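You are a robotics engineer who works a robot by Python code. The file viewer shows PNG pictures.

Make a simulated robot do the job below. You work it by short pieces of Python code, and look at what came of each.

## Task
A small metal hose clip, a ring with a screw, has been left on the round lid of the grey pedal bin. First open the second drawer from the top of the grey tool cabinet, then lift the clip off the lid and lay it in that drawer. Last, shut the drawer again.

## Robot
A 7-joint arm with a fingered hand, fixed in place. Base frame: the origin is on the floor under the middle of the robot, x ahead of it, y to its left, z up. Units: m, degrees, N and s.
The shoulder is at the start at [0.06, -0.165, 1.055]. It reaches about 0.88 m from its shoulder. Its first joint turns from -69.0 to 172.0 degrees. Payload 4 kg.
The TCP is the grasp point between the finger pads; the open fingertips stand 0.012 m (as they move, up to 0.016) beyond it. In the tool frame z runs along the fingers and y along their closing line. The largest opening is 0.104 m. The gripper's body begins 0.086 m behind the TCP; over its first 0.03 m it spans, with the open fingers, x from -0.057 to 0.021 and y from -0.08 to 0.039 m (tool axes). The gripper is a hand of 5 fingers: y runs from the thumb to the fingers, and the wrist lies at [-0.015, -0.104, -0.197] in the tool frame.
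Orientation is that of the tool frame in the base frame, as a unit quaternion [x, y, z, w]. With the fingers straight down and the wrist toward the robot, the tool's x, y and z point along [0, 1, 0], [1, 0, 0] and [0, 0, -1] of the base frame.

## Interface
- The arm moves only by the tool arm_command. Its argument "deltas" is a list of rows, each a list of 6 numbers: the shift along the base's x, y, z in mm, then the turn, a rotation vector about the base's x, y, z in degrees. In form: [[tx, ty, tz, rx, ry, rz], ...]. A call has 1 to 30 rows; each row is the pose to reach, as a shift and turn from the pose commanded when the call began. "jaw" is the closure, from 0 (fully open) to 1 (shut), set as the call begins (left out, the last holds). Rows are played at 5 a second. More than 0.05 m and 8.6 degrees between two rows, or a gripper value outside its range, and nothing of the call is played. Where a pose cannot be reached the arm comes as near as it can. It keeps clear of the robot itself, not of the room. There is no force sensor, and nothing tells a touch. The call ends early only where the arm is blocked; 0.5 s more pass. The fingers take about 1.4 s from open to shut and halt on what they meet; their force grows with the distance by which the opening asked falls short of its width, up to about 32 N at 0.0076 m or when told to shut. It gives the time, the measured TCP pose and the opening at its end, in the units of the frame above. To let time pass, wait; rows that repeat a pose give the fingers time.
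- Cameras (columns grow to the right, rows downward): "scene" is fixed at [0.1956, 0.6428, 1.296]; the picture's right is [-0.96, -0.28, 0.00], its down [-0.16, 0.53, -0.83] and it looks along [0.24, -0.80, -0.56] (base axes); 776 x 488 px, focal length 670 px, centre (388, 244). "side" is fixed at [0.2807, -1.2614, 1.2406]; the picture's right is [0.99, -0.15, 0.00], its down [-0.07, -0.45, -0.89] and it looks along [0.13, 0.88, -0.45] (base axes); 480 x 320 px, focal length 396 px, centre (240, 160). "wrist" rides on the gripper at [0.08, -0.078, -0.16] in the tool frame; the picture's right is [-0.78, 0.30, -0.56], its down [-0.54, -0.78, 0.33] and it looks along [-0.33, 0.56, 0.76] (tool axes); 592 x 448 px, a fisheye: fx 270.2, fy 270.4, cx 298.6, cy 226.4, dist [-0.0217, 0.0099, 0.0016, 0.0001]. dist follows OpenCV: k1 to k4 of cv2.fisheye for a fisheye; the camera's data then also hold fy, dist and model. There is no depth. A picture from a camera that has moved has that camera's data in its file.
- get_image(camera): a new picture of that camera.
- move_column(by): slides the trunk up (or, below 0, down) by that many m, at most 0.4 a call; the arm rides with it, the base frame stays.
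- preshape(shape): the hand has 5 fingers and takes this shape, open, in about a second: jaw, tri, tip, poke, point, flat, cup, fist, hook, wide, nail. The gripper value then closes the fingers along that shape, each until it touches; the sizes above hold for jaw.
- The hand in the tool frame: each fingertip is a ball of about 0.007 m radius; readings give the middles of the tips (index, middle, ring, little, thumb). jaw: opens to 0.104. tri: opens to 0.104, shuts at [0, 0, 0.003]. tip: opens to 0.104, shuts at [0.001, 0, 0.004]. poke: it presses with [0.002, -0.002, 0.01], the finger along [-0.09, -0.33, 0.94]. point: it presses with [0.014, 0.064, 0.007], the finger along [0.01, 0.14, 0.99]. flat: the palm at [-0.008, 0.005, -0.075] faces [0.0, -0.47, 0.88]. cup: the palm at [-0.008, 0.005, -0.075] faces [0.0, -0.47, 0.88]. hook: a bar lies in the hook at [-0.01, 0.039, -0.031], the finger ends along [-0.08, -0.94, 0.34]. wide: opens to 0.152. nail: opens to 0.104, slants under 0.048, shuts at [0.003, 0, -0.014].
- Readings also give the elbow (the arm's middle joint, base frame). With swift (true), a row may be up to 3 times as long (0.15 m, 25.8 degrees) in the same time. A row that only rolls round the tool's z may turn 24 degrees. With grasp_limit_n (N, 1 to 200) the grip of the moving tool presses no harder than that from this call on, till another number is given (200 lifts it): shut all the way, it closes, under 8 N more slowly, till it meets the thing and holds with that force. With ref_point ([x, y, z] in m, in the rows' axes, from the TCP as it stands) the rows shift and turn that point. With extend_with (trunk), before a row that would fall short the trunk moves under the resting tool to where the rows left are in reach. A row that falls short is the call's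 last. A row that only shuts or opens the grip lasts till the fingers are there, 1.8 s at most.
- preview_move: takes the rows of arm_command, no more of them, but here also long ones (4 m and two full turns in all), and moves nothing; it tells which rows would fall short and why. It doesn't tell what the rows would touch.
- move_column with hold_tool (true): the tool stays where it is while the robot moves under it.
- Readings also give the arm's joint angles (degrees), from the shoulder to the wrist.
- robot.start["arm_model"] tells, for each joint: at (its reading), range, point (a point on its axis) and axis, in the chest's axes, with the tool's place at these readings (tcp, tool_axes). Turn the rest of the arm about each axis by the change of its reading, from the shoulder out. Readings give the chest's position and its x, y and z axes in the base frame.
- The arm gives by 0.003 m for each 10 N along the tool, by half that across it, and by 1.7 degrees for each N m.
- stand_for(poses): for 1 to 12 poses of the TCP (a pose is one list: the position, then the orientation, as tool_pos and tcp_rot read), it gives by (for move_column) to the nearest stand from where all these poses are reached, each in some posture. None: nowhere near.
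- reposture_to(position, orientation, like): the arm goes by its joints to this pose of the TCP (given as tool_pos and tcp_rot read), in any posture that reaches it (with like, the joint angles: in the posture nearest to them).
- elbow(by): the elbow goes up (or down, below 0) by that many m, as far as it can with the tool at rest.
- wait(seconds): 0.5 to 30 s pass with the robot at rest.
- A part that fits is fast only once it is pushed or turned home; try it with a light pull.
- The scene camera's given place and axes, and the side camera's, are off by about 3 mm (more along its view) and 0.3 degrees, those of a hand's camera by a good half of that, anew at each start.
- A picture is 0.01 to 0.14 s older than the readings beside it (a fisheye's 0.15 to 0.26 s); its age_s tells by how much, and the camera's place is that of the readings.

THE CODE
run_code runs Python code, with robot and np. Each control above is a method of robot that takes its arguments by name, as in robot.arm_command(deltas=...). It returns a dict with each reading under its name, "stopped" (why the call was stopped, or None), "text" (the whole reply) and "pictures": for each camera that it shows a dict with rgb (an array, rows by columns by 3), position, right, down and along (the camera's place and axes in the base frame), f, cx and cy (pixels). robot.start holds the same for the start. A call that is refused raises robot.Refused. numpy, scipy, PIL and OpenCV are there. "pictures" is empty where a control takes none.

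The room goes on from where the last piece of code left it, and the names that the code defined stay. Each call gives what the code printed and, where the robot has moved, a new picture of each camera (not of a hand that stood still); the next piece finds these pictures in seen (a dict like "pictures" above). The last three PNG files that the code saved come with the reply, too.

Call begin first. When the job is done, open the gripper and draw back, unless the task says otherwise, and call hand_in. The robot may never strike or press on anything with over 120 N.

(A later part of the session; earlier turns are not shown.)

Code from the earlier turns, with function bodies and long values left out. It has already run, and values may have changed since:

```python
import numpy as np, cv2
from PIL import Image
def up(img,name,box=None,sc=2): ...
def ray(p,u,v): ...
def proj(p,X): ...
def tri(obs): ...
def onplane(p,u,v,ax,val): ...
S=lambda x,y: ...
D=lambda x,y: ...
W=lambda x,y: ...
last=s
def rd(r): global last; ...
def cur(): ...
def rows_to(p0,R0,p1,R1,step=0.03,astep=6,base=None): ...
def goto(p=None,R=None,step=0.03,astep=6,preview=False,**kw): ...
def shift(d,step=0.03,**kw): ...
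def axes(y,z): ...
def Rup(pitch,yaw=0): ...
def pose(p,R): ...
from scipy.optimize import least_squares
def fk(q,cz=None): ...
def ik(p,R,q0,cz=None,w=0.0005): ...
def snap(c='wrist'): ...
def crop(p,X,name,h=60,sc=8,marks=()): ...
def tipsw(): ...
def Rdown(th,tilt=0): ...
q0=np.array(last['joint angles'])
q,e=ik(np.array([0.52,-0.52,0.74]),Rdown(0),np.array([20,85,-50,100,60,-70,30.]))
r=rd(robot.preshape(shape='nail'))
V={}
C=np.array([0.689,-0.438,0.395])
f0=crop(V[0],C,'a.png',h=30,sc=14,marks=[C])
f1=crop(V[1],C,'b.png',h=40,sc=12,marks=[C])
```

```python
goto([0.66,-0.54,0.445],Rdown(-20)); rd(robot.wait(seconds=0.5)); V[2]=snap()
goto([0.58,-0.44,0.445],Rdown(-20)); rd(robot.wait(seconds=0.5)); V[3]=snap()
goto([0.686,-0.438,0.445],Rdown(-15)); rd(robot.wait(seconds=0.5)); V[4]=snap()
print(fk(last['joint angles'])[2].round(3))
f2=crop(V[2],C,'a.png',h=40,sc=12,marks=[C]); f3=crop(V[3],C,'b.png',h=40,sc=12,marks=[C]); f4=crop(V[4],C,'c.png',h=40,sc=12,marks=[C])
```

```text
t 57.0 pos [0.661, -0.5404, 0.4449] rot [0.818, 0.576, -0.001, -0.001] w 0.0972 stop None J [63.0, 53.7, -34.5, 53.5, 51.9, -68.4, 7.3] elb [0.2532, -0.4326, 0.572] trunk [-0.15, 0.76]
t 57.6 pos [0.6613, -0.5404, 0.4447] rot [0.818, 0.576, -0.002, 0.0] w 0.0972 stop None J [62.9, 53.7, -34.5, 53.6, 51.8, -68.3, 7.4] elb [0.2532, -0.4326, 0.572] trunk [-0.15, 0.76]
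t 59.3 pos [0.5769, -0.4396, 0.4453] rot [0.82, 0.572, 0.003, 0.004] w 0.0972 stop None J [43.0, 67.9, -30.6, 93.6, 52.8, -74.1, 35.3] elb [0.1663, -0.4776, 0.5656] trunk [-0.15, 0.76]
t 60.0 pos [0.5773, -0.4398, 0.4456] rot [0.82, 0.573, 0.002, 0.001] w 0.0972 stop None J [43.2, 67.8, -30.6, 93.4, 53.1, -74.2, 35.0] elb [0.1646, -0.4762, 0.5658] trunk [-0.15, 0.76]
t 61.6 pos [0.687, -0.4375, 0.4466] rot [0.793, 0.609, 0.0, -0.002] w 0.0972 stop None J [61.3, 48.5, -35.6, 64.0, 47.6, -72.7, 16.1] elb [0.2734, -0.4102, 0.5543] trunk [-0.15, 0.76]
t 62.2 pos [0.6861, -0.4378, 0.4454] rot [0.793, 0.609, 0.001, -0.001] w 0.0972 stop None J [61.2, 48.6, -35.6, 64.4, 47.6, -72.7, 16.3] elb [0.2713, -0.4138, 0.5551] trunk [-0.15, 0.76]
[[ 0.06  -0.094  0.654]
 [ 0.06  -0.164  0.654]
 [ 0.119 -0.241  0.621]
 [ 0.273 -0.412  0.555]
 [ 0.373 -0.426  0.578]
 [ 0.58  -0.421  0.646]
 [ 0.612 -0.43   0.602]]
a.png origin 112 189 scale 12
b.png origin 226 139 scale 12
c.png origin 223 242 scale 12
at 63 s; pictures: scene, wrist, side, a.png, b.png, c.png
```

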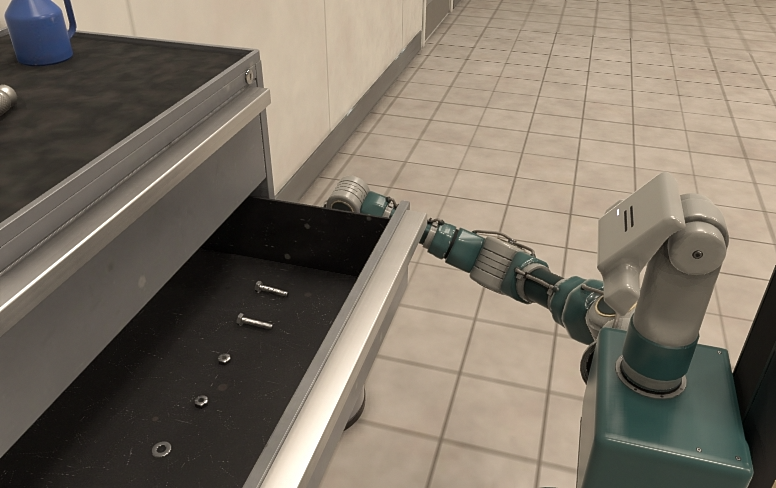

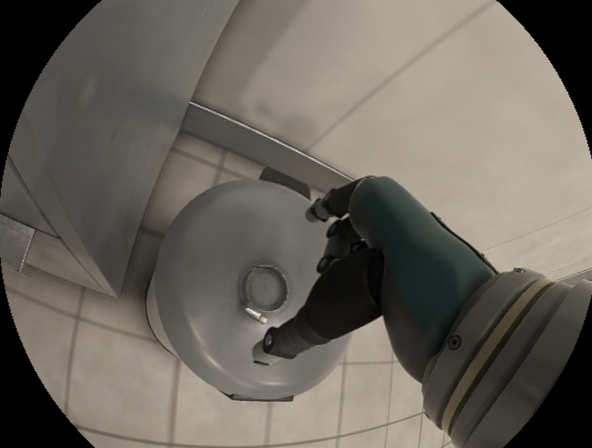

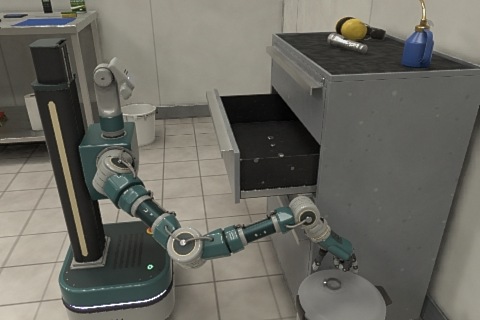

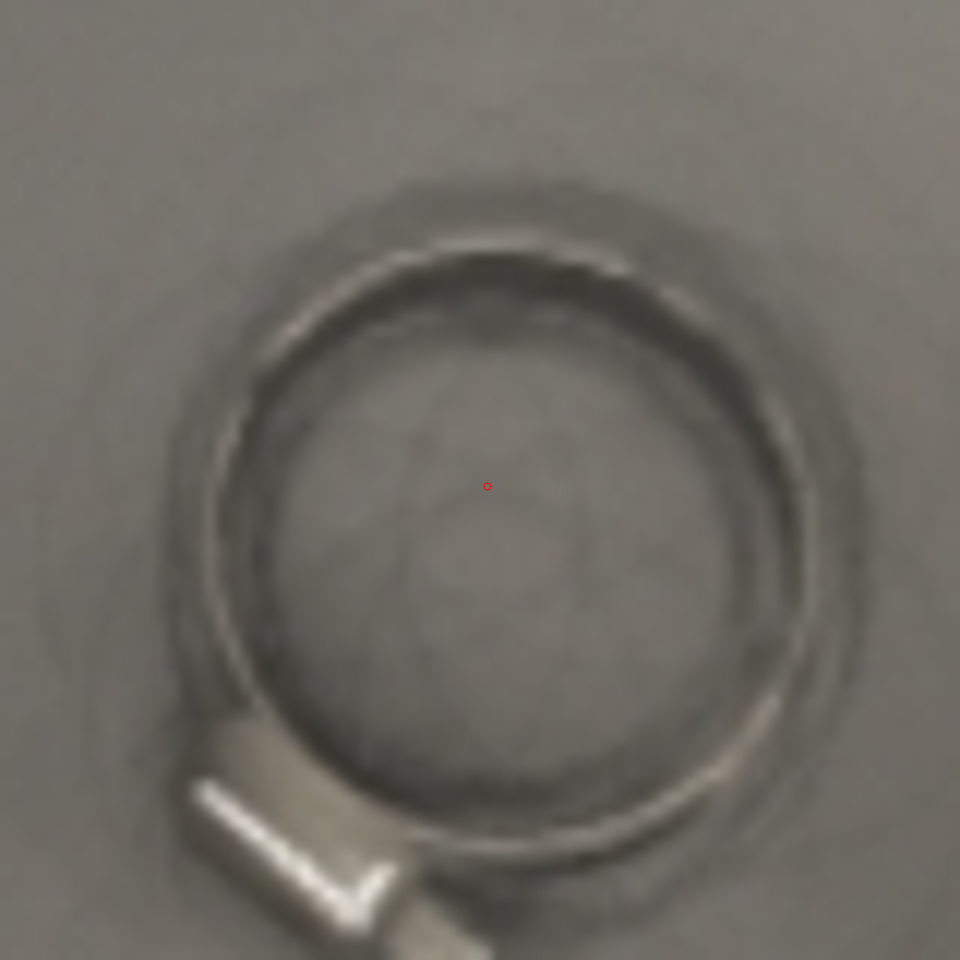

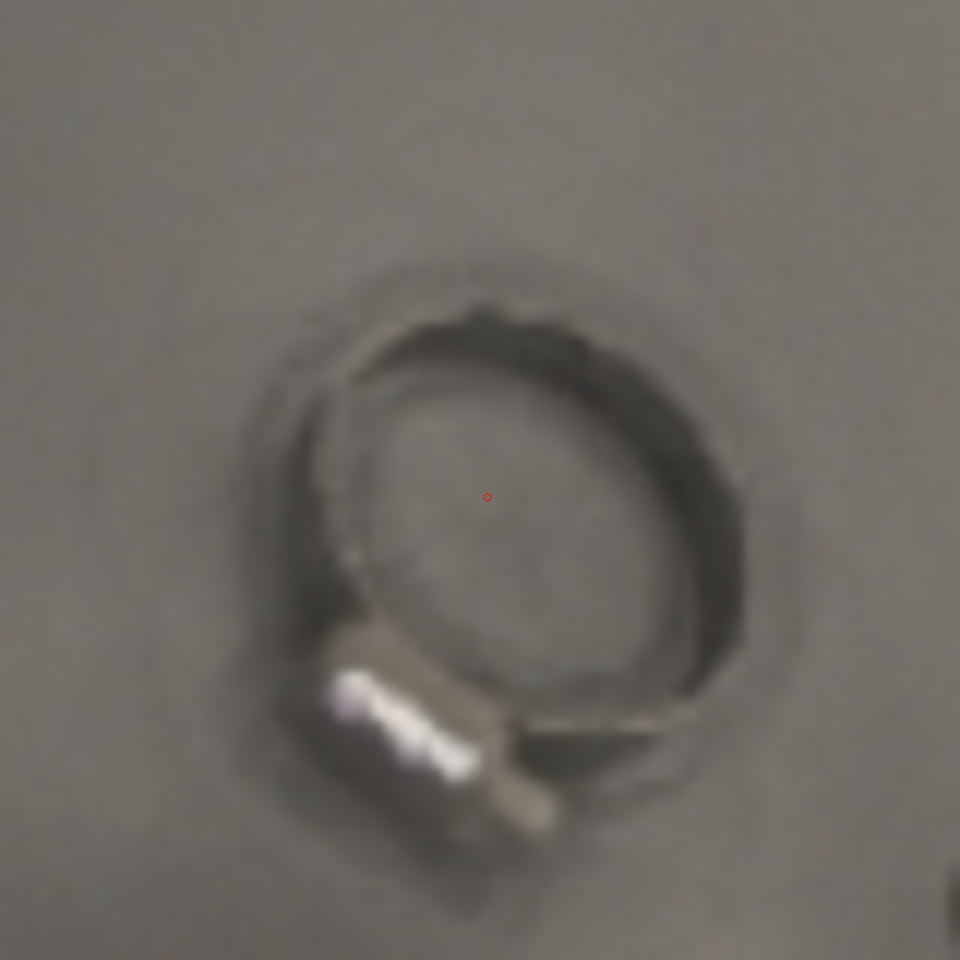

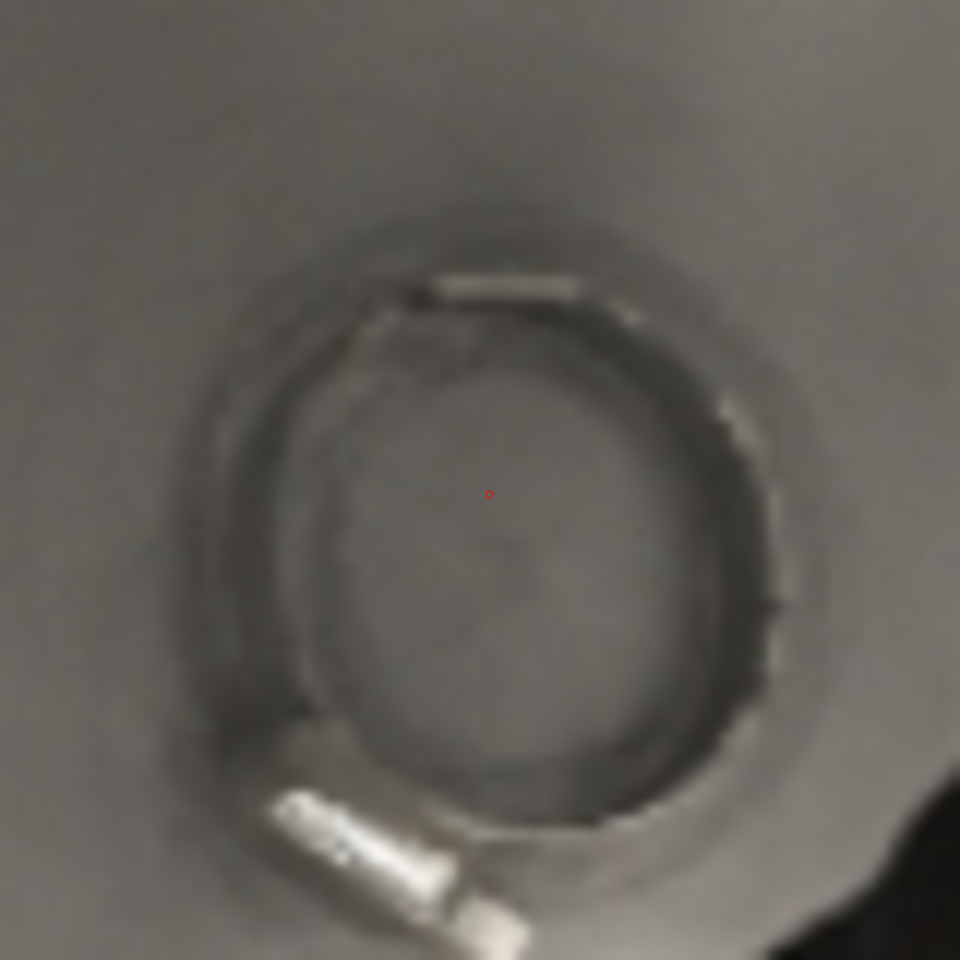

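```python
rim=[f2(*x) for x in [(500,238),(620,268),(290,335),(212,520),(808,560),(730,770),(520,848),(240,660),(770,410)]]
rim+=[f1(*x) for x in [(480,285),(345,338),(285,540),(540,752),(660,720),(752,580),(720,430),(580,303)]]
rim+=[f3(*x) for x in [(480,308),(352,555),(600,722),(690,712),(748,560),(370,340),(680,410)]]
rim+=[f4(*x) for x in [(510,285),(625,312),(738,425),(780,600),(620,822),(500,833),(285,560),(360,340)]]
def res(x,pts=rim):
    out=[]
    for p,u,v in pts:
        o,d=ray(p,u,v);X=o+d*(x[2]-o[2])/d[2];out.append((np.hypot(X[0]-x[0],X[1]-x[1])-x[3])*1000)
    return out
r=least_squares(res,[0.689,-0.438,0.395,0.02],x_scale=0.001);print(r.x,np.round(r.fun,1))
ring=r.x
print('screw head',tri([f0(322,662),f1(425,822),f3(528,803),f4(495,925)]))
print('housing',tri([f0(255,560),f1(315,700),f2(300,830),f3(415,705),f4(370,825)]))
low=[f2(*x) for x in [(500,297),(620,318),(380,325),(720,400)]]+[f1(*x) for x in [(480,335),(600,375),(690,470),(400,345)]]+[f3(*x) for x in [(460,360),(580,405),(660,485),(695,580)]]+[f4(*x) for x in [(640,400),(715,540),(715,680)]]
r=least_squares(lambda z:res([ring[0],ring[1],z[0],ring[3]-0.0005],low),[0.385],x_scale=0.001);print(r.x,np.round(r.fun,1))
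print(last['fingertips'])
T=tipsw()
crop(V[4],T[0],'a.png',h=30,sc=14,marks=T); crop(V[4],T[4],'b.png',h=30,sc=14,marks=T)
```

```text
[ 0.68395452 -0.43998431  0.4022863   0.02023858] [-0.1 -0.3 -0.6 -0.3  0.2  1.   0.4 -0.2 -0.1  0.7  0.1 -0.7 -0.5 -0.1
  0.6  0.6  0.9  0.1 -0.3 -0.9  0.6  0.   0.7 -0.1 -0.5 -0.7 -1.  -0.9
 -0.1  0.7  0.6  0.4]
screw head (array([ 0.6576, -0.4417,  0.3982]), [1.2, 0.9, 1.1, 0.8])
housing (array([ 0.6626, -0.4304,  0.3992]), [1.5, 1.0, 0.2, 1.1, 0.5])
[0.39448783] [-0.7  0.2 -1.   0.3  0.5  1.   1.2  0.2 -0.1  0.1  0.4  0.  -1.5 -1.1
 -0.2]
[[-0.0006, 0.059, 0.0018], [-0.0099, -0.004, -0.0469], [-0.0247, -0.007, -0.056], [-0.0373, -0.0086, -0.0608], [-0.0003, -0.06, 0.0014]]
a.png origin 284 185 scale 14
b.png origin 234 323 scale 14
at 63 s; pictures: a.png, b.png
```

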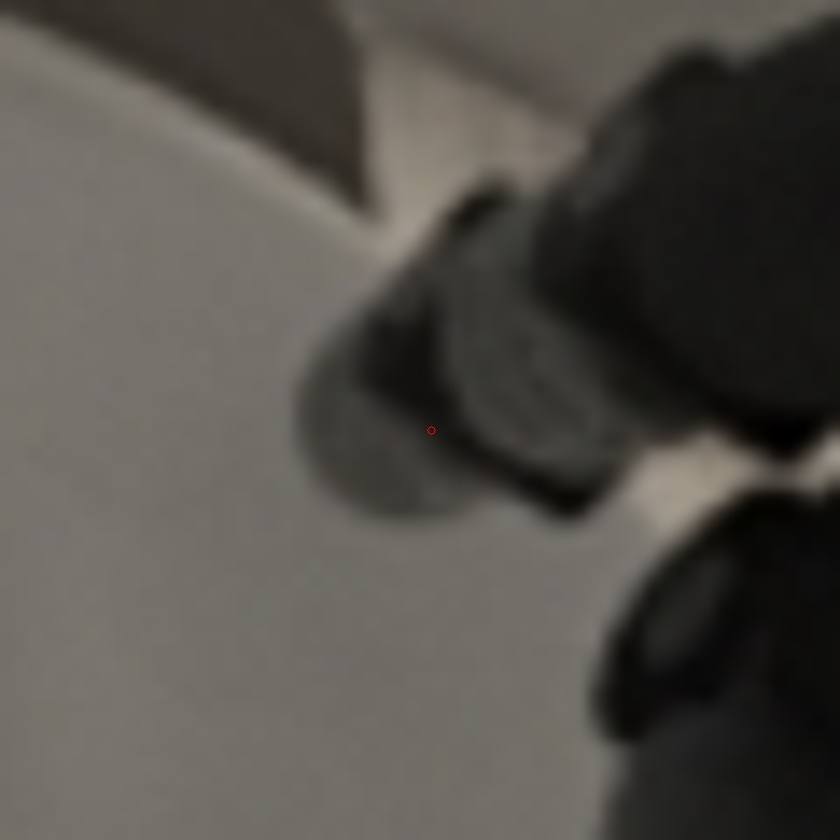

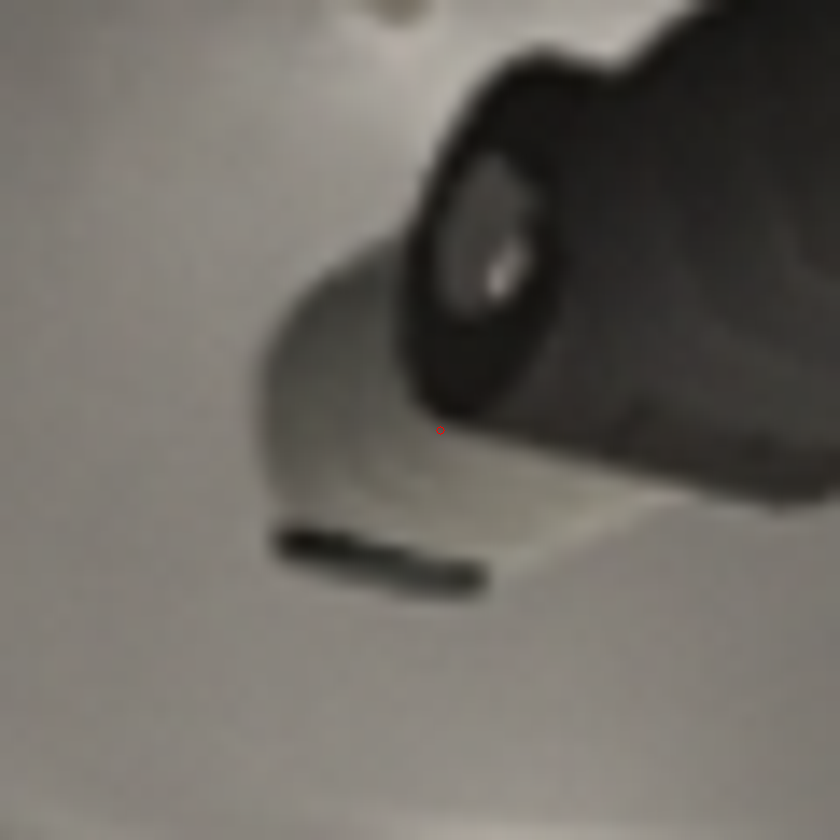

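```python
ims=[]
for j in (0.35,0.45,0.52,0.6,0.7,0.8,0.9):
    r=robot.arm_command(deltas=[[0]*6]*3,jaw=j); r=robot.wait(seconds=0.6); last=r
    print(j,r['gripper_width'],r['fingertips'][0],r['fingertips'][4],r['fingertips'][1])
    if j in(0.45,0.6,0.8,0.9):
        p=snap(); ims.append(cv2.resize(p['rgb'][200:340,230:370],None,fx=4,fy=4,interpolation=cv2.INTER_CUBIC))
Image.fromarray(np.vstack([np.hstack(ims[:2]),np.hstack(ims[2:])])).save('a.png')
```

```text
0.35 0.0681 [0.0005, 0.0411, 0.0013] [-0.0034, -0.0414, 0.0] [-0.0096, -0.0043, -0.0473]
0.45 0.0575 [0.0007, 0.0351, -0.0078] [0.0009, -0.0363, -0.0087] [-0.0096, -0.0043, -0.0473]
0.52 0.0494 [0.0012, 0.0323, -0.0124] [0.0005, -0.0321, -0.0144] [-0.0096, -0.0043, -0.0473]
0.6 0.0419 [0.0012, 0.028, -0.0138] [0.0008, -0.0284, -0.0149] [-0.0096, -0.0043, -0.0473]
0.7 0.0318 [0.0015, 0.0228, -0.0141] [0.0006, -0.0227, -0.0149] [-0.0096, -0.0043, -0.0473]
0.8 0.0203 [0.002, 0.0177, -0.0137] [0.002, -0.0181, -0.0154] [-0.0089, -0.0029, -0.048]
0.9 0.0113 [0.0035, 0.0132, -0.0141] [0.003, -0.0131, -0.0151] [-0.009, -0.0044, -0.0474]
at 78 s; pictures: scene, wrist, side, a.png
```

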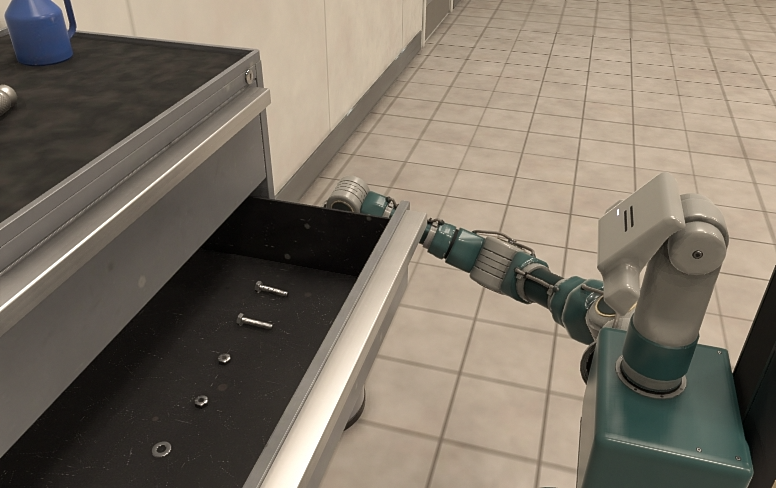

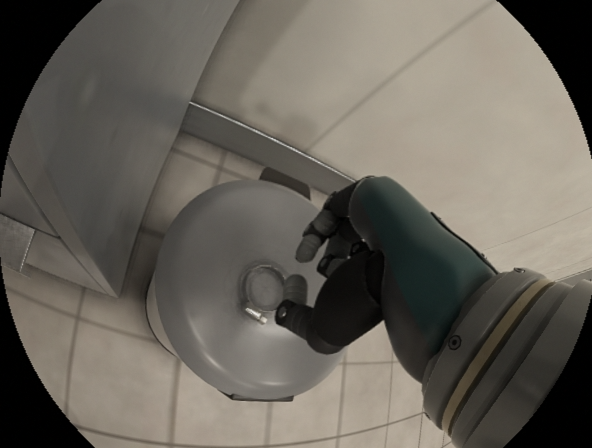

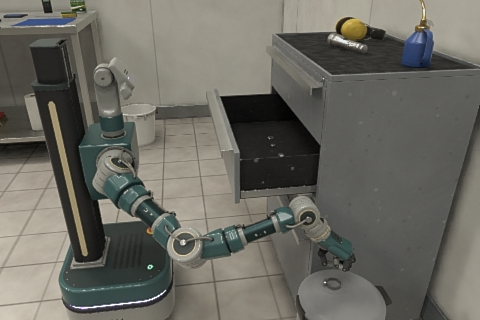

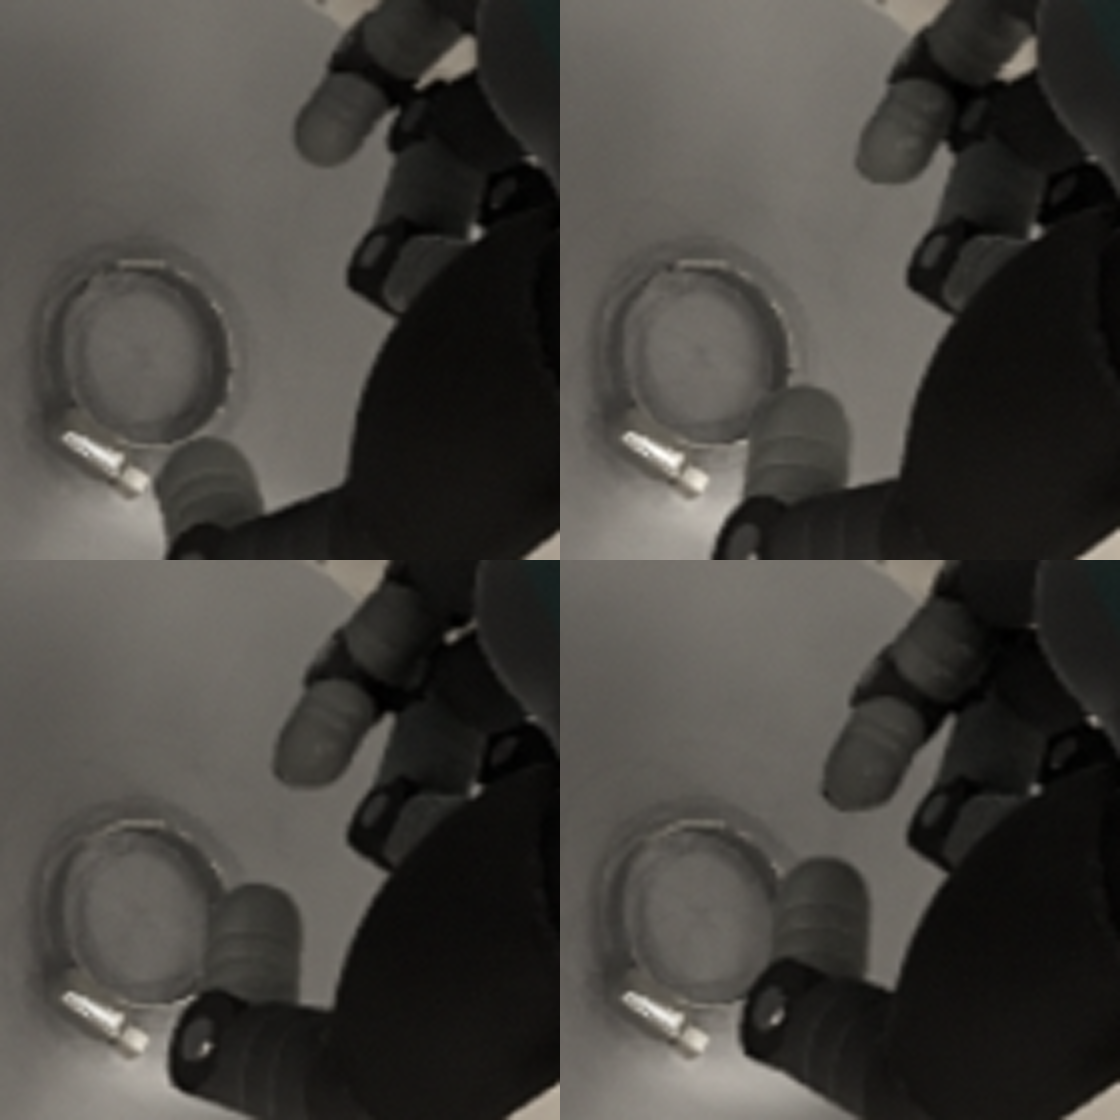

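```python
cs=np.array([onplane(*f2(*x),2,z) for x,z in (((255,715),0.402),((405,835),0.402),((180,800),0.399),((350,945),0.399))]);print(cs)
cs1=np.array([onplane(*f1(*x),2,z) for x,z in (((295,602),0.402),((415,722),0.402),((222,675),0.399),((350,810),0.399))]);print(cs1)
hc=(cs.mean(0)+cs1.mean(0))/2; print(hc, np.degrees(np.arctan2(*(ring[:2]-hc[:2])[::-1])))
for c in (cs,cs1):
    d=(c[0]+c[2]-c[1]-c[3]); print(np.degrees(np.arctan2(d[1],d[0]))-90, np.linalg.norm(c[0]+c[1]-c[2]-c[3])/2)
r=robot.arm_command(deltas=[[0]*6]*3,jaw=0.77); rd(robot.wait(seconds=0.6)); print(last['fingertips'])
```

```text
[[ 0.6682 -0.4262  0.402 ]
 [ 0.663  -0.4374  0.402 ]
 [ 0.6624 -0.4224  0.399 ]
 [ 0.6561 -0.4352  0.399 ]]
[[ 0.6693 -0.4259  0.402 ]
 [ 0.6642 -0.4381  0.402 ]
 [ 0.6625 -0.4228  0.399 ]
 [ 0.6565 -0.436   0.399 ]]
[ 0.662775 -0.4305    0.4005  ] -24.123097620057308
-25.602187551441716 0.007636916917185873
-23.605706680768876 0.0082657425558748
t 79.3 pos [0.6862, -0.4378, 0.4454] rot [0.793, 0.609, 0.001, -0.001] w 0.0245 stop None J [61.2, 48.6, -35.6, 64.3, 47.6, -72.7, 16.3] elb [0.2713, -0.4138, 0.5551] trunk [-0.15, 0.76]
[[0.002, 0.0194, -0.0137], [-0.009, -0.0044, -0.0474], [-0.0257, -0.0072, -0.0557], [-0.0364, -0.0078, -0.0615], [0.002, -0.0194, -0.0152]]
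at 79 s; pictures: scene, wrist, side
```

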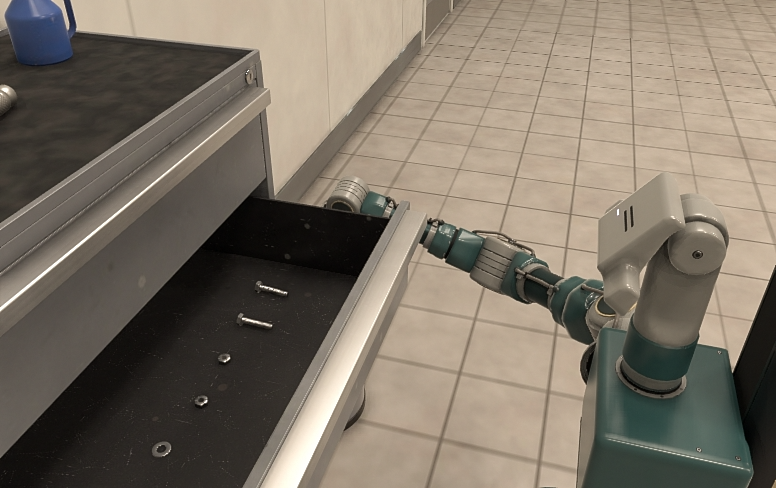

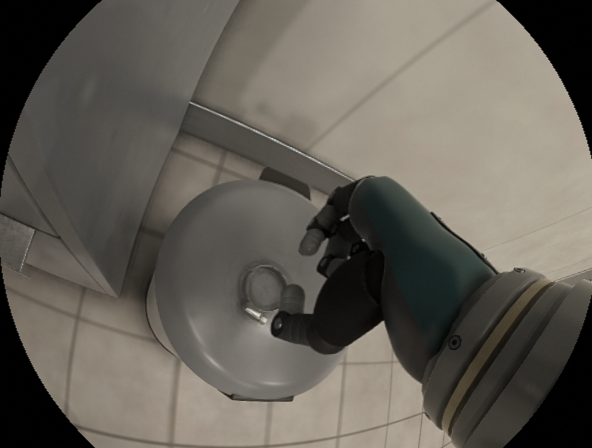

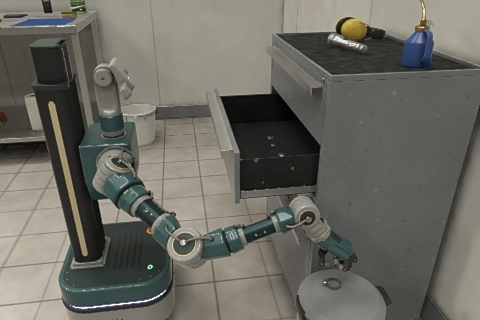

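```python
Rg=Rdown(-24); off=np.array([0.0028,0,-0.0145])
def tcp_for(m,R): return np.array(m)-R.apply(off)
goto(tcp_for([hc[0],hc[1],0.435],Rg),Rg,step=0.015,astep=4); rd(robot.wait(seconds=0.5))
goto(tcp_for([hc[0],hc[1],0.416],Rg),Rg,step=0.006,astep=4); rd(robot.wait(seconds=0.5))
T=tipsw();print(T[[0,4]],(T[0]+T[4])/2); print(fk(last['joint angles'])[2].round(3))
V[5]=snap()
Tl=[[T[0][0],T[0][1],0.401],[T[4][0],T[4][1],0.401]]
f5=crop(V[5],hc,'a.png',h=50,sc=10,marks=[T[0],T[4],*Tl,*cs1])
```

```text
t 80.4 pos [0.6616, -0.4334, 0.4206] rot [0.84, 0.542, 0.001, 0.002] w 0.0245 stop None J [56.2, 52.2, -38.0, 73.3, 43.1, -73.8, 32.3] elb [0.2511, -0.4259, 0.546] trunk [-0.15, 0.76]
t 80.9 pos [0.6618, -0.4332, 0.4206] rot [0.84, 0.543, 0.0, 0.001] w 0.0245 stop None J [56.2, 52.2, -38.0, 73.2, 43.2, -73.9, 32.2] elb [0.2511, -0.4259, 0.546] trunk [-0.15, 0.76]
t 82.0 pos [0.6627, -0.4313, 0.4019] rot [0.837, 0.547, -0.001, 0.001] w 0.0245 stop None J [54.1, 52.1, -38.0, 72.9, 43.0, -71.7, 32.2] elb [0.2469, -0.4263, 0.5357] trunk [-0.15, 0.76]
t 82.5 pos [0.6628, -0.4318, 0.4018] rot [0.837, 0.547, -0.001, 0.0] w 0.0245 stop None J [54.2, 52.1, -38.0, 72.8, 43.0, -71.7, 32.1] elb [0.2505, -0.4263, 0.5383] trunk [-0.15, 0.76]
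[[ 0.6814 -0.4377  0.4155]
 [ 0.6459 -0.4222  0.417 ]] [ 0.66365 -0.42995  0.41625]
[[ 0.059 -0.094  0.652]
 [ 0.059 -0.164  0.652]
 [ 0.11  -0.245  0.615]
 [ 0.245 -0.425  0.537]
 [ 0.348 -0.429  0.551]
 [ 0.558 -0.401  0.602]
 [ 0.589 -0.415  0.558]]
a.png origin 238 227 scale 10
at 83 s; pictures: scene, wrist, side, a.png
```

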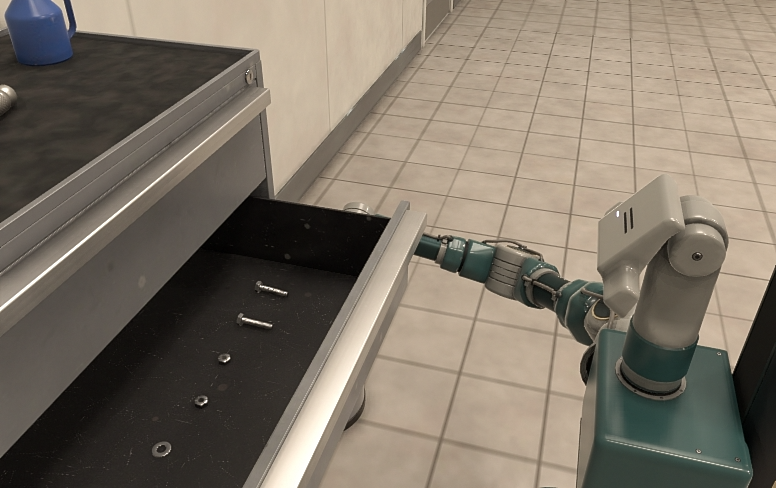

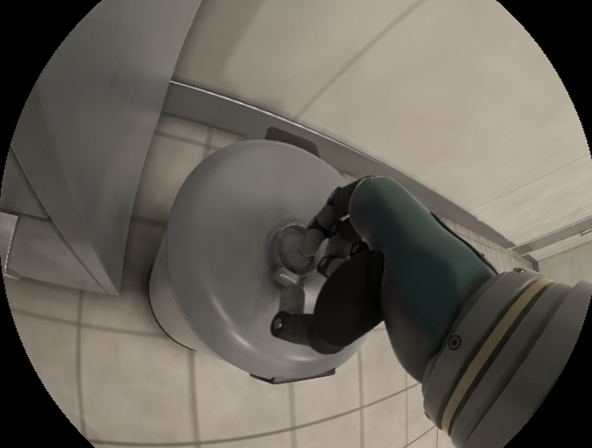

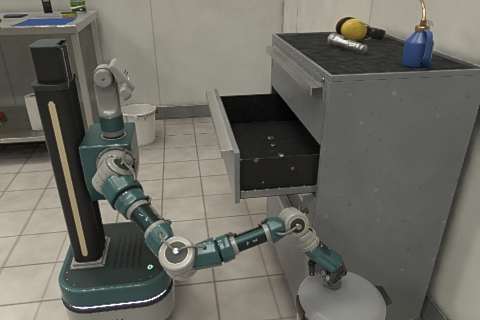

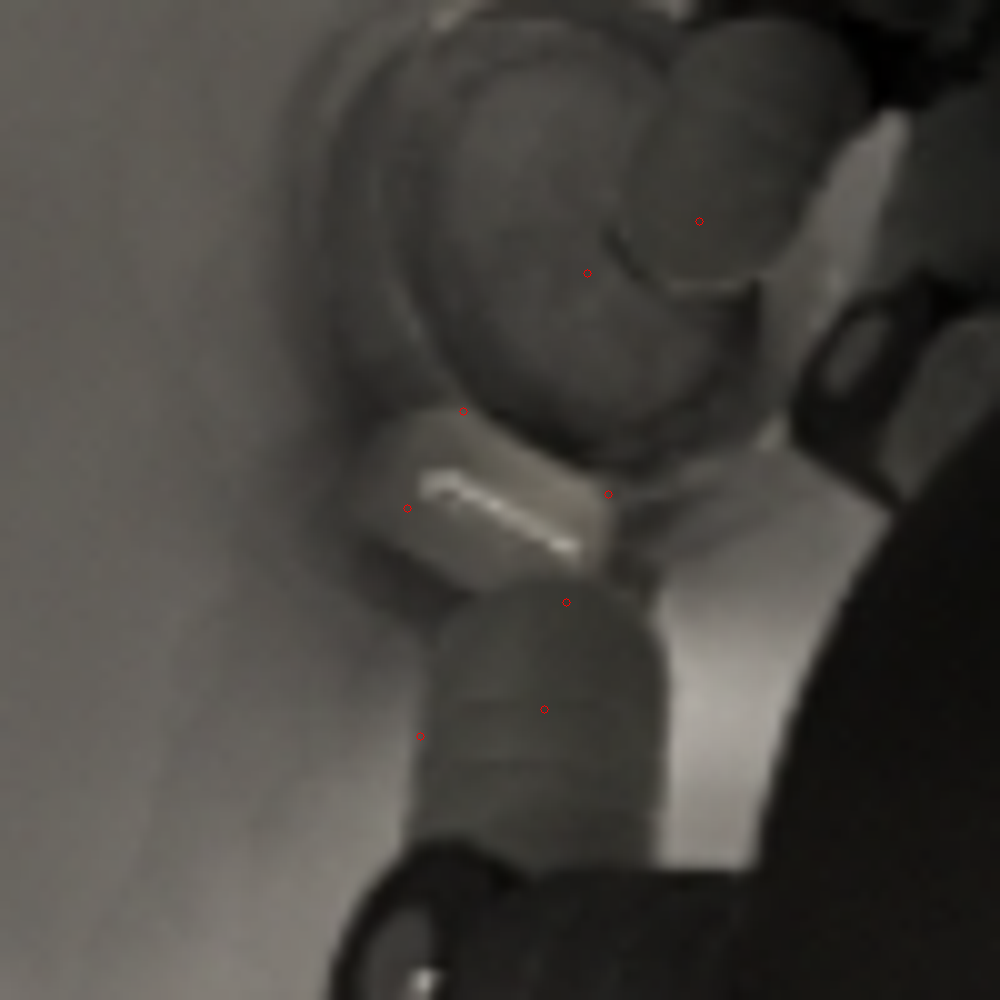

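```python
t0=np.array(last['fingertips'])
def rep():
    T=tipsw(); print('  tips',T[0],T[4],'mid',((T[0]+T[4])/2).round(4),'defl',(np.array(last['fingertips'])-t0)[[0,4]].round(4).tolist(),'pos',last['tool_pos'],last['tcp_rot'])
def small(d,n=2,**kw):
    global last
    d=np.array(d)*1000
    last=robot.arm_command(deltas=[[float(x) for x in d*i/n]+[0,0,0] for i in range(1,n+1)]+[[float(x) for x in d]+[0,0,0]],**kw)
    if last['stopped']: print('STOP',last['stopped'])
    rep()
small([0,0,-0.009],3)
for i in range(4):
    small([0,0,-0.002],1)
    if np.abs(np.array(last['fingertips'])-t0)[[0,4]].max()>0.0006: break
rd(robot.wait(seconds=0.5));rep()
V[6]=snap();T=tipsw()
f6=crop(V[6],hc,'a.png',h=50,sc=10,marks=[T[0],T[4],*cs1])
```

```text
tips [ 0.6805 -0.4388  0.4059] [ 0.645  -0.4233  0.4074] mid [ 0.6627 -0.431   0.4066] defl [[0.0, 0.0, 0.0], [0.0, 0.0, 0.0]] pos [0.6619, -0.4329, 0.3922] [0.837, 0.547, -0.001, 0.0]
  tips [ 0.682  -0.4397  0.4055] [ 0.6465 -0.4242  0.407 ] mid [ 0.6642 -0.432   0.4062] defl [[0.0, 0.0, 0.0], [0.0, 0.0, 0.0]] pos [0.6634, -0.4338, 0.3918] [0.837, 0.547, -0.001, 0.0]
  tips [ 0.6823 -0.4368  0.4027] [ 0.6468 -0.4213  0.4042] mid [ 0.6646 -0.429   0.4034] defl [[0.0, 0.0, 0.0], [0.0, 0.0, 0.0]] pos [0.6637, -0.4309, 0.389] [0.837, 0.547, -0.001, 0.0]
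  tips [ 0.6809 -0.4397  0.4014] [ 0.6453 -0.4241  0.4029] mid [ 0.6631 -0.4319  0.4022] defl [[0.0, 0.0, 0.0], [0.0, 0.0, 0.0]] pos [0.6623, -0.4338, 0.3877] [0.837, 0.547, -0.001, 0.001]
  tips [ 0.6815 -0.438   0.3984] [ 0.646  -0.4225  0.3999] mid [ 0.6638 -0.4302  0.3992] defl [[0.0, 0.0, 0.0], [0.0, 0.0, 0.0]] pos [0.6629, -0.4321, 0.3847] [0.837, 0.547, -0.001, 0.0]
t 86.2 pos [0.6629, -0.4322, 0.3848] rot [0.837, 0.547, -0.001, 0.0] w 0.0245 stop None J [52.5, 51.7, -38.1, 72.2, 42.5, -69.6, 32.5] elb [0.244, -0.4232, 0.53] trunk [-0.15, 0.76]
  tips [ 0.6815 -0.4381  0.3985] [ 0.646  -0.4226  0.4   ] mid [ 0.6638 -0.4304  0.3992] defl [[0.0, 0.0, 0.0], [0.0, 0.0, 0.0]] pos [0.6629, -0.4322, 0.3848] [0.837, 0.547, -0.001, 0.0]
a.png origin 253 223 scale 10
at 86 s; pictures: scene, wrist, side, a.png
```

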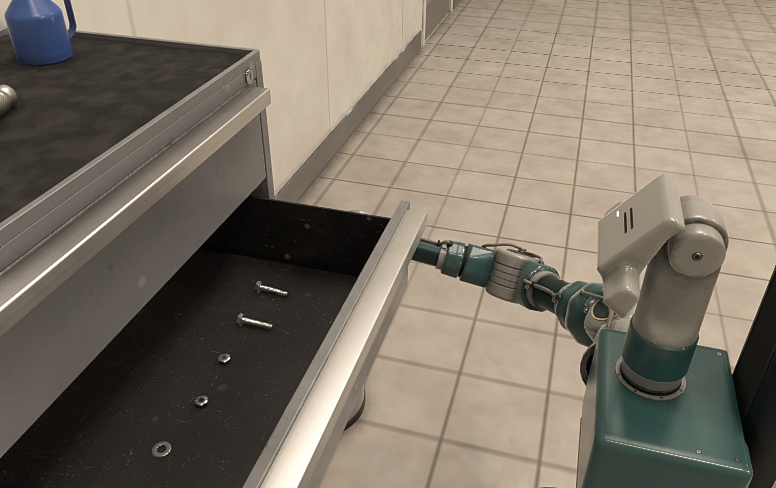

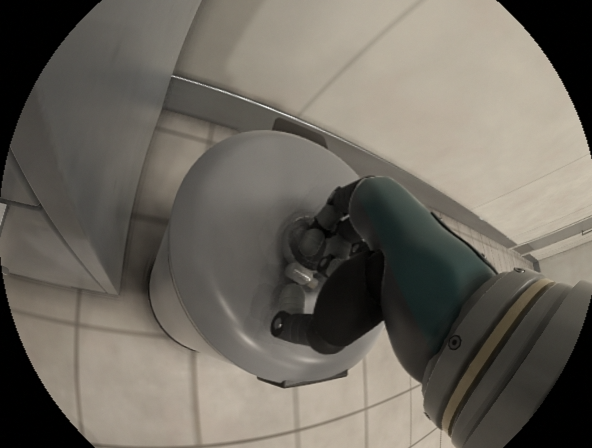

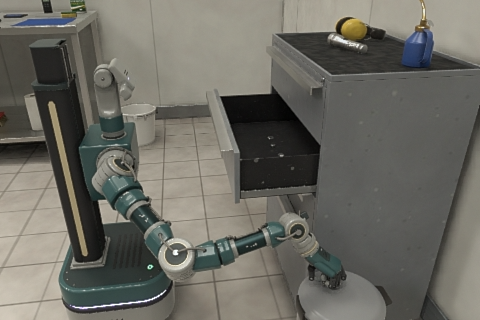

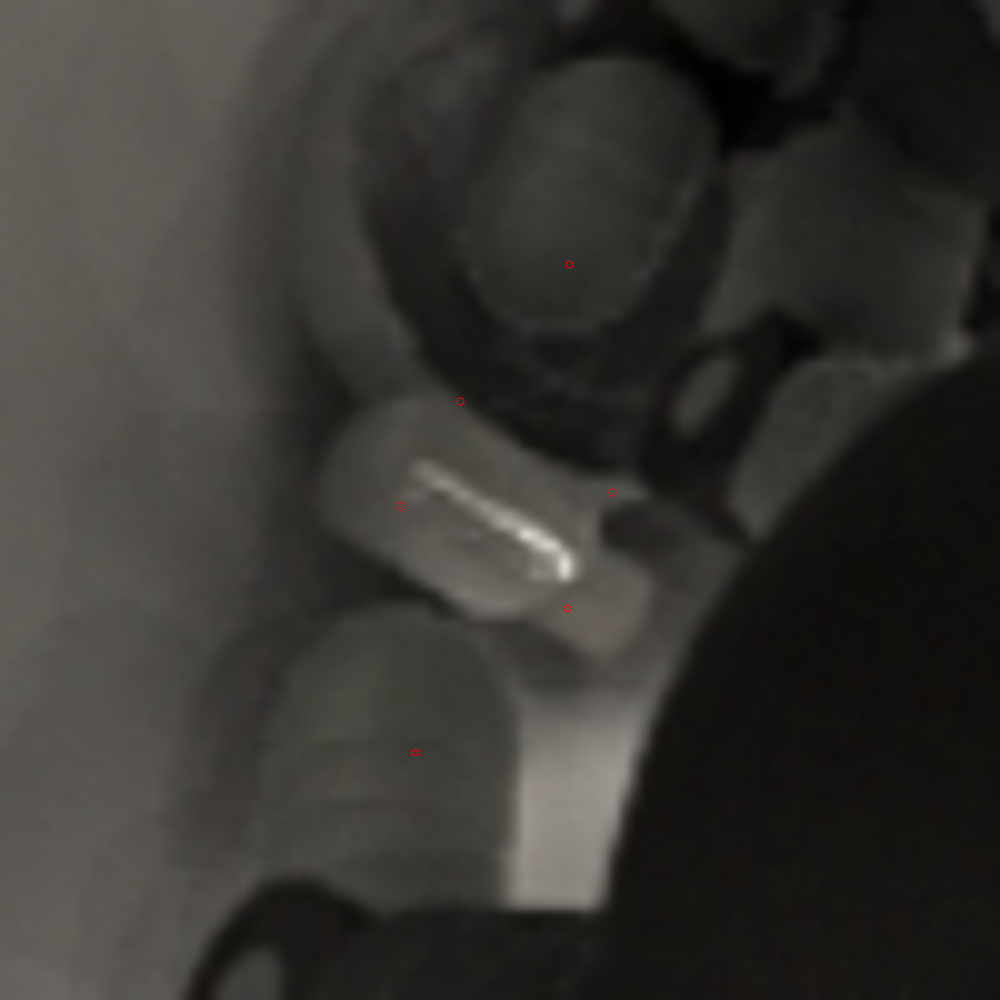

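```python
for i in range(3):
    small([0,0,-0.0015],1)
    if np.abs(np.array(last['fingertips'])-t0)[[0,4]].max()>0.0003: break
rd(robot.wait(seconds=0.5));rep()
V[7]=snap();T=tipsw()
f7=crop(V[7],hc,'a.png',h=50,sc=10,marks=[T[0],T[4],*cs1])
```

```text
tips [ 0.6822 -0.4397  0.3982] [ 0.6467 -0.4242  0.3997] mid [ 0.6644 -0.432   0.399 ] defl [[0.0, 0.0, 0.0], [0.0, 0.0, 0.0]] pos [0.6636, -0.4338, 0.3845] [0.837, 0.547, -0.001, 0.0]
  tips [ 0.6825 -0.4386  0.3945] [ 0.647  -0.4231  0.396 ] mid [ 0.6647 -0.4308  0.3952] defl [[0.0, 0.0, 0.0], [0.0, 0.0, 0.0]] pos [0.6639, -0.4327, 0.3808] [0.837, 0.547, -0.001, 0.0]
  tips [ 0.6822 -0.438   0.3943] [ 0.6472 -0.4238  0.3955] mid [ 0.6647 -0.4309  0.3949] defl [[0.0011, -0.0011, -0.0003], [0.0, 0.0, 0.0]] pos [0.6642, -0.4335, 0.3803] [0.837, 0.547, -0.001, 0.001]
t 88.4 pos [0.6641, -0.4337, 0.3806] rot [0.837, 0.547, 0.001, 0.001] w 0.0239 stop None J [52.3, 51.5, -38.1, 71.6, 42.3, -69.0, 32.3] elb [0.2419, -0.424, 0.5289] trunk [-0.15, 0.76]
  tips [ 0.6821 -0.4382  0.3947] [ 0.6471 -0.4241  0.3957] mid [ 0.6646 -0.4312  0.3952] defl [[0.0011, -0.0011, -0.0003], [0.0, 0.0, 0.0]] pos [0.6641, -0.4337, 0.3806] [0.837, 0.547, 0.001, 0.001]
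a.png origin 254 220 scale 10
at 88 s; pictures: scene, wrist, side, a.png
```

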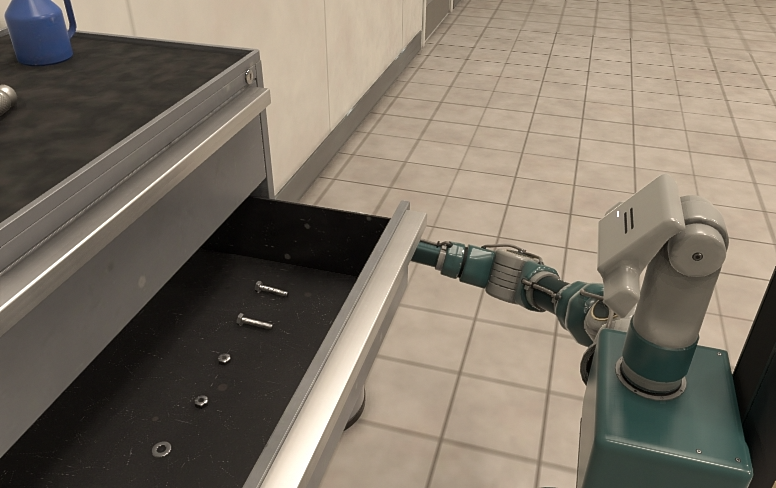

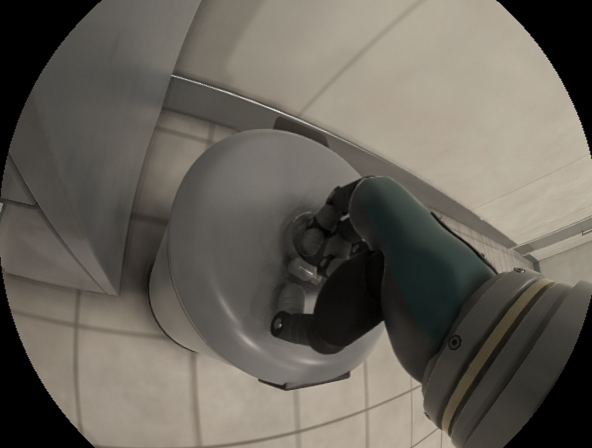

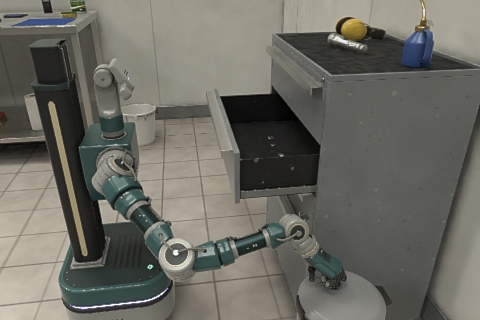

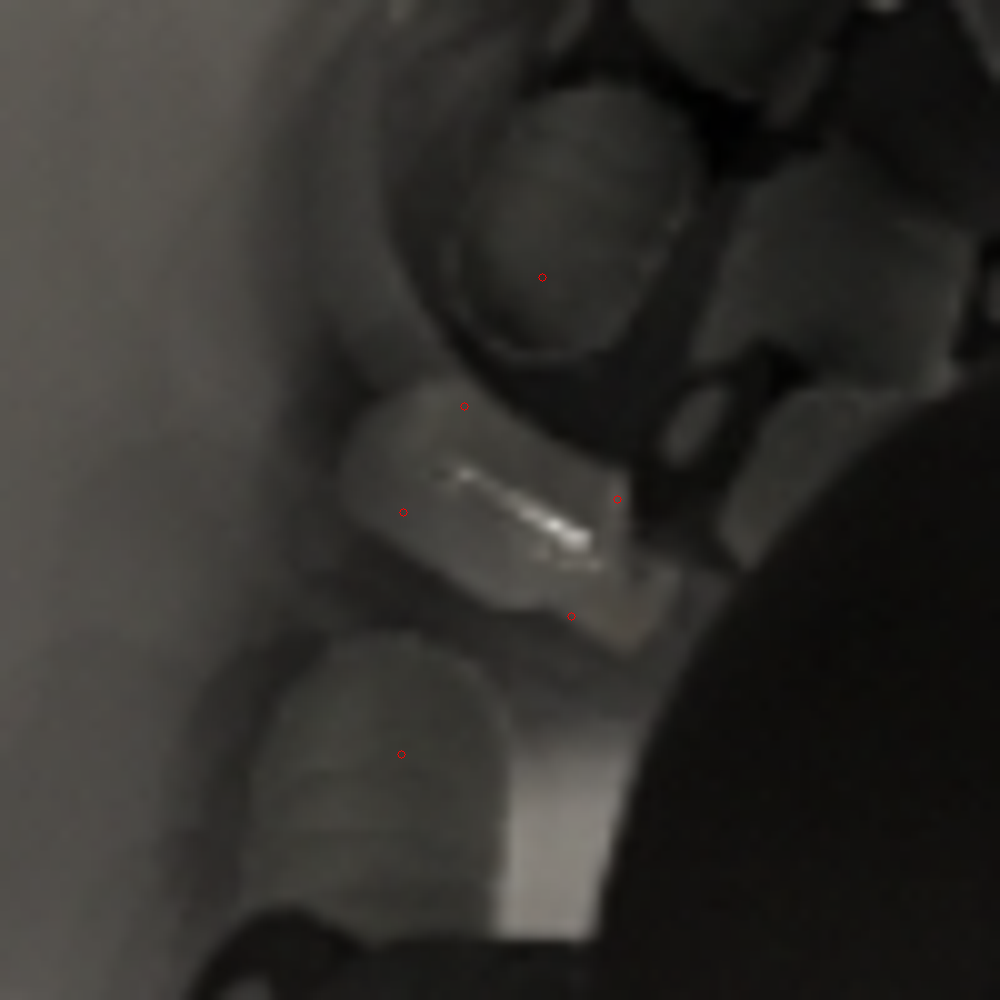

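```python
small([0,0,0.001],1)
rd(robot.arm_command(deltas=[[0]*6]*6,jaw=1.0,grasp_limit_n=5)); rd(robot.wait(seconds=0.7)); rep(); print(last['fingertips'])
V[8]=snap();T=tipsw()
f8=crop(V[8],hc,'a.png',h=50,sc=10,marks=[T[0],T[4]])
```

```text
tips [ 0.6804 -0.4388  0.3956] [ 0.6454 -0.4228  0.397 ] mid [ 0.6629 -0.4308  0.3963] defl [[-0.0006, -0.0004, -0.0001], [0.0, 0.0, 0.0]] pos [0.6624, -0.4325, 0.3818] [0.837, 0.547, -0.001, 0.001]
t 90.9 pos [0.6628, -0.4329, 0.3815] rot [0.837, 0.547, -0.001, 0.001] w 0.0063 stop None J [52.3, 51.5, -38.1, 71.7, 42.4, -69.1, 32.3] elb [0.2461, -0.4218, 0.527] trunk [-0.15, 0.76]
t 91.6 pos [0.6628, -0.433, 0.3816] rot [0.837, 0.547, -0.001, 0.001] w 0.0063 stop None J [52.3, 51.5, -38.1, 71.7, 42.4, -69.1, 32.3] elb [0.2461, -0.4218, 0.527] trunk [-0.15, 0.76]
  tips [ 0.6725 -0.4335  0.3955] [ 0.6522 -0.4251  0.3966] mid [ 0.6624 -0.4293  0.396 ] defl [[0.0014, -0.0103, -0.0002], [0.0009, 0.0065, 0.0002]] pos [0.6628, -0.433, 0.3816] [0.837, 0.547, -0.001, 0.001]
[[0.0034, 0.0091, -0.0139], [-0.0088, -0.0034, -0.057], [-0.0253, -0.0057, -0.0648], [-0.0371, -0.0065, -0.0694], [0.0029, -0.0129, -0.015]]
a.png origin 257 222 scale 10
at 92 s; pictures: scene, wrist, side, a.png
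```

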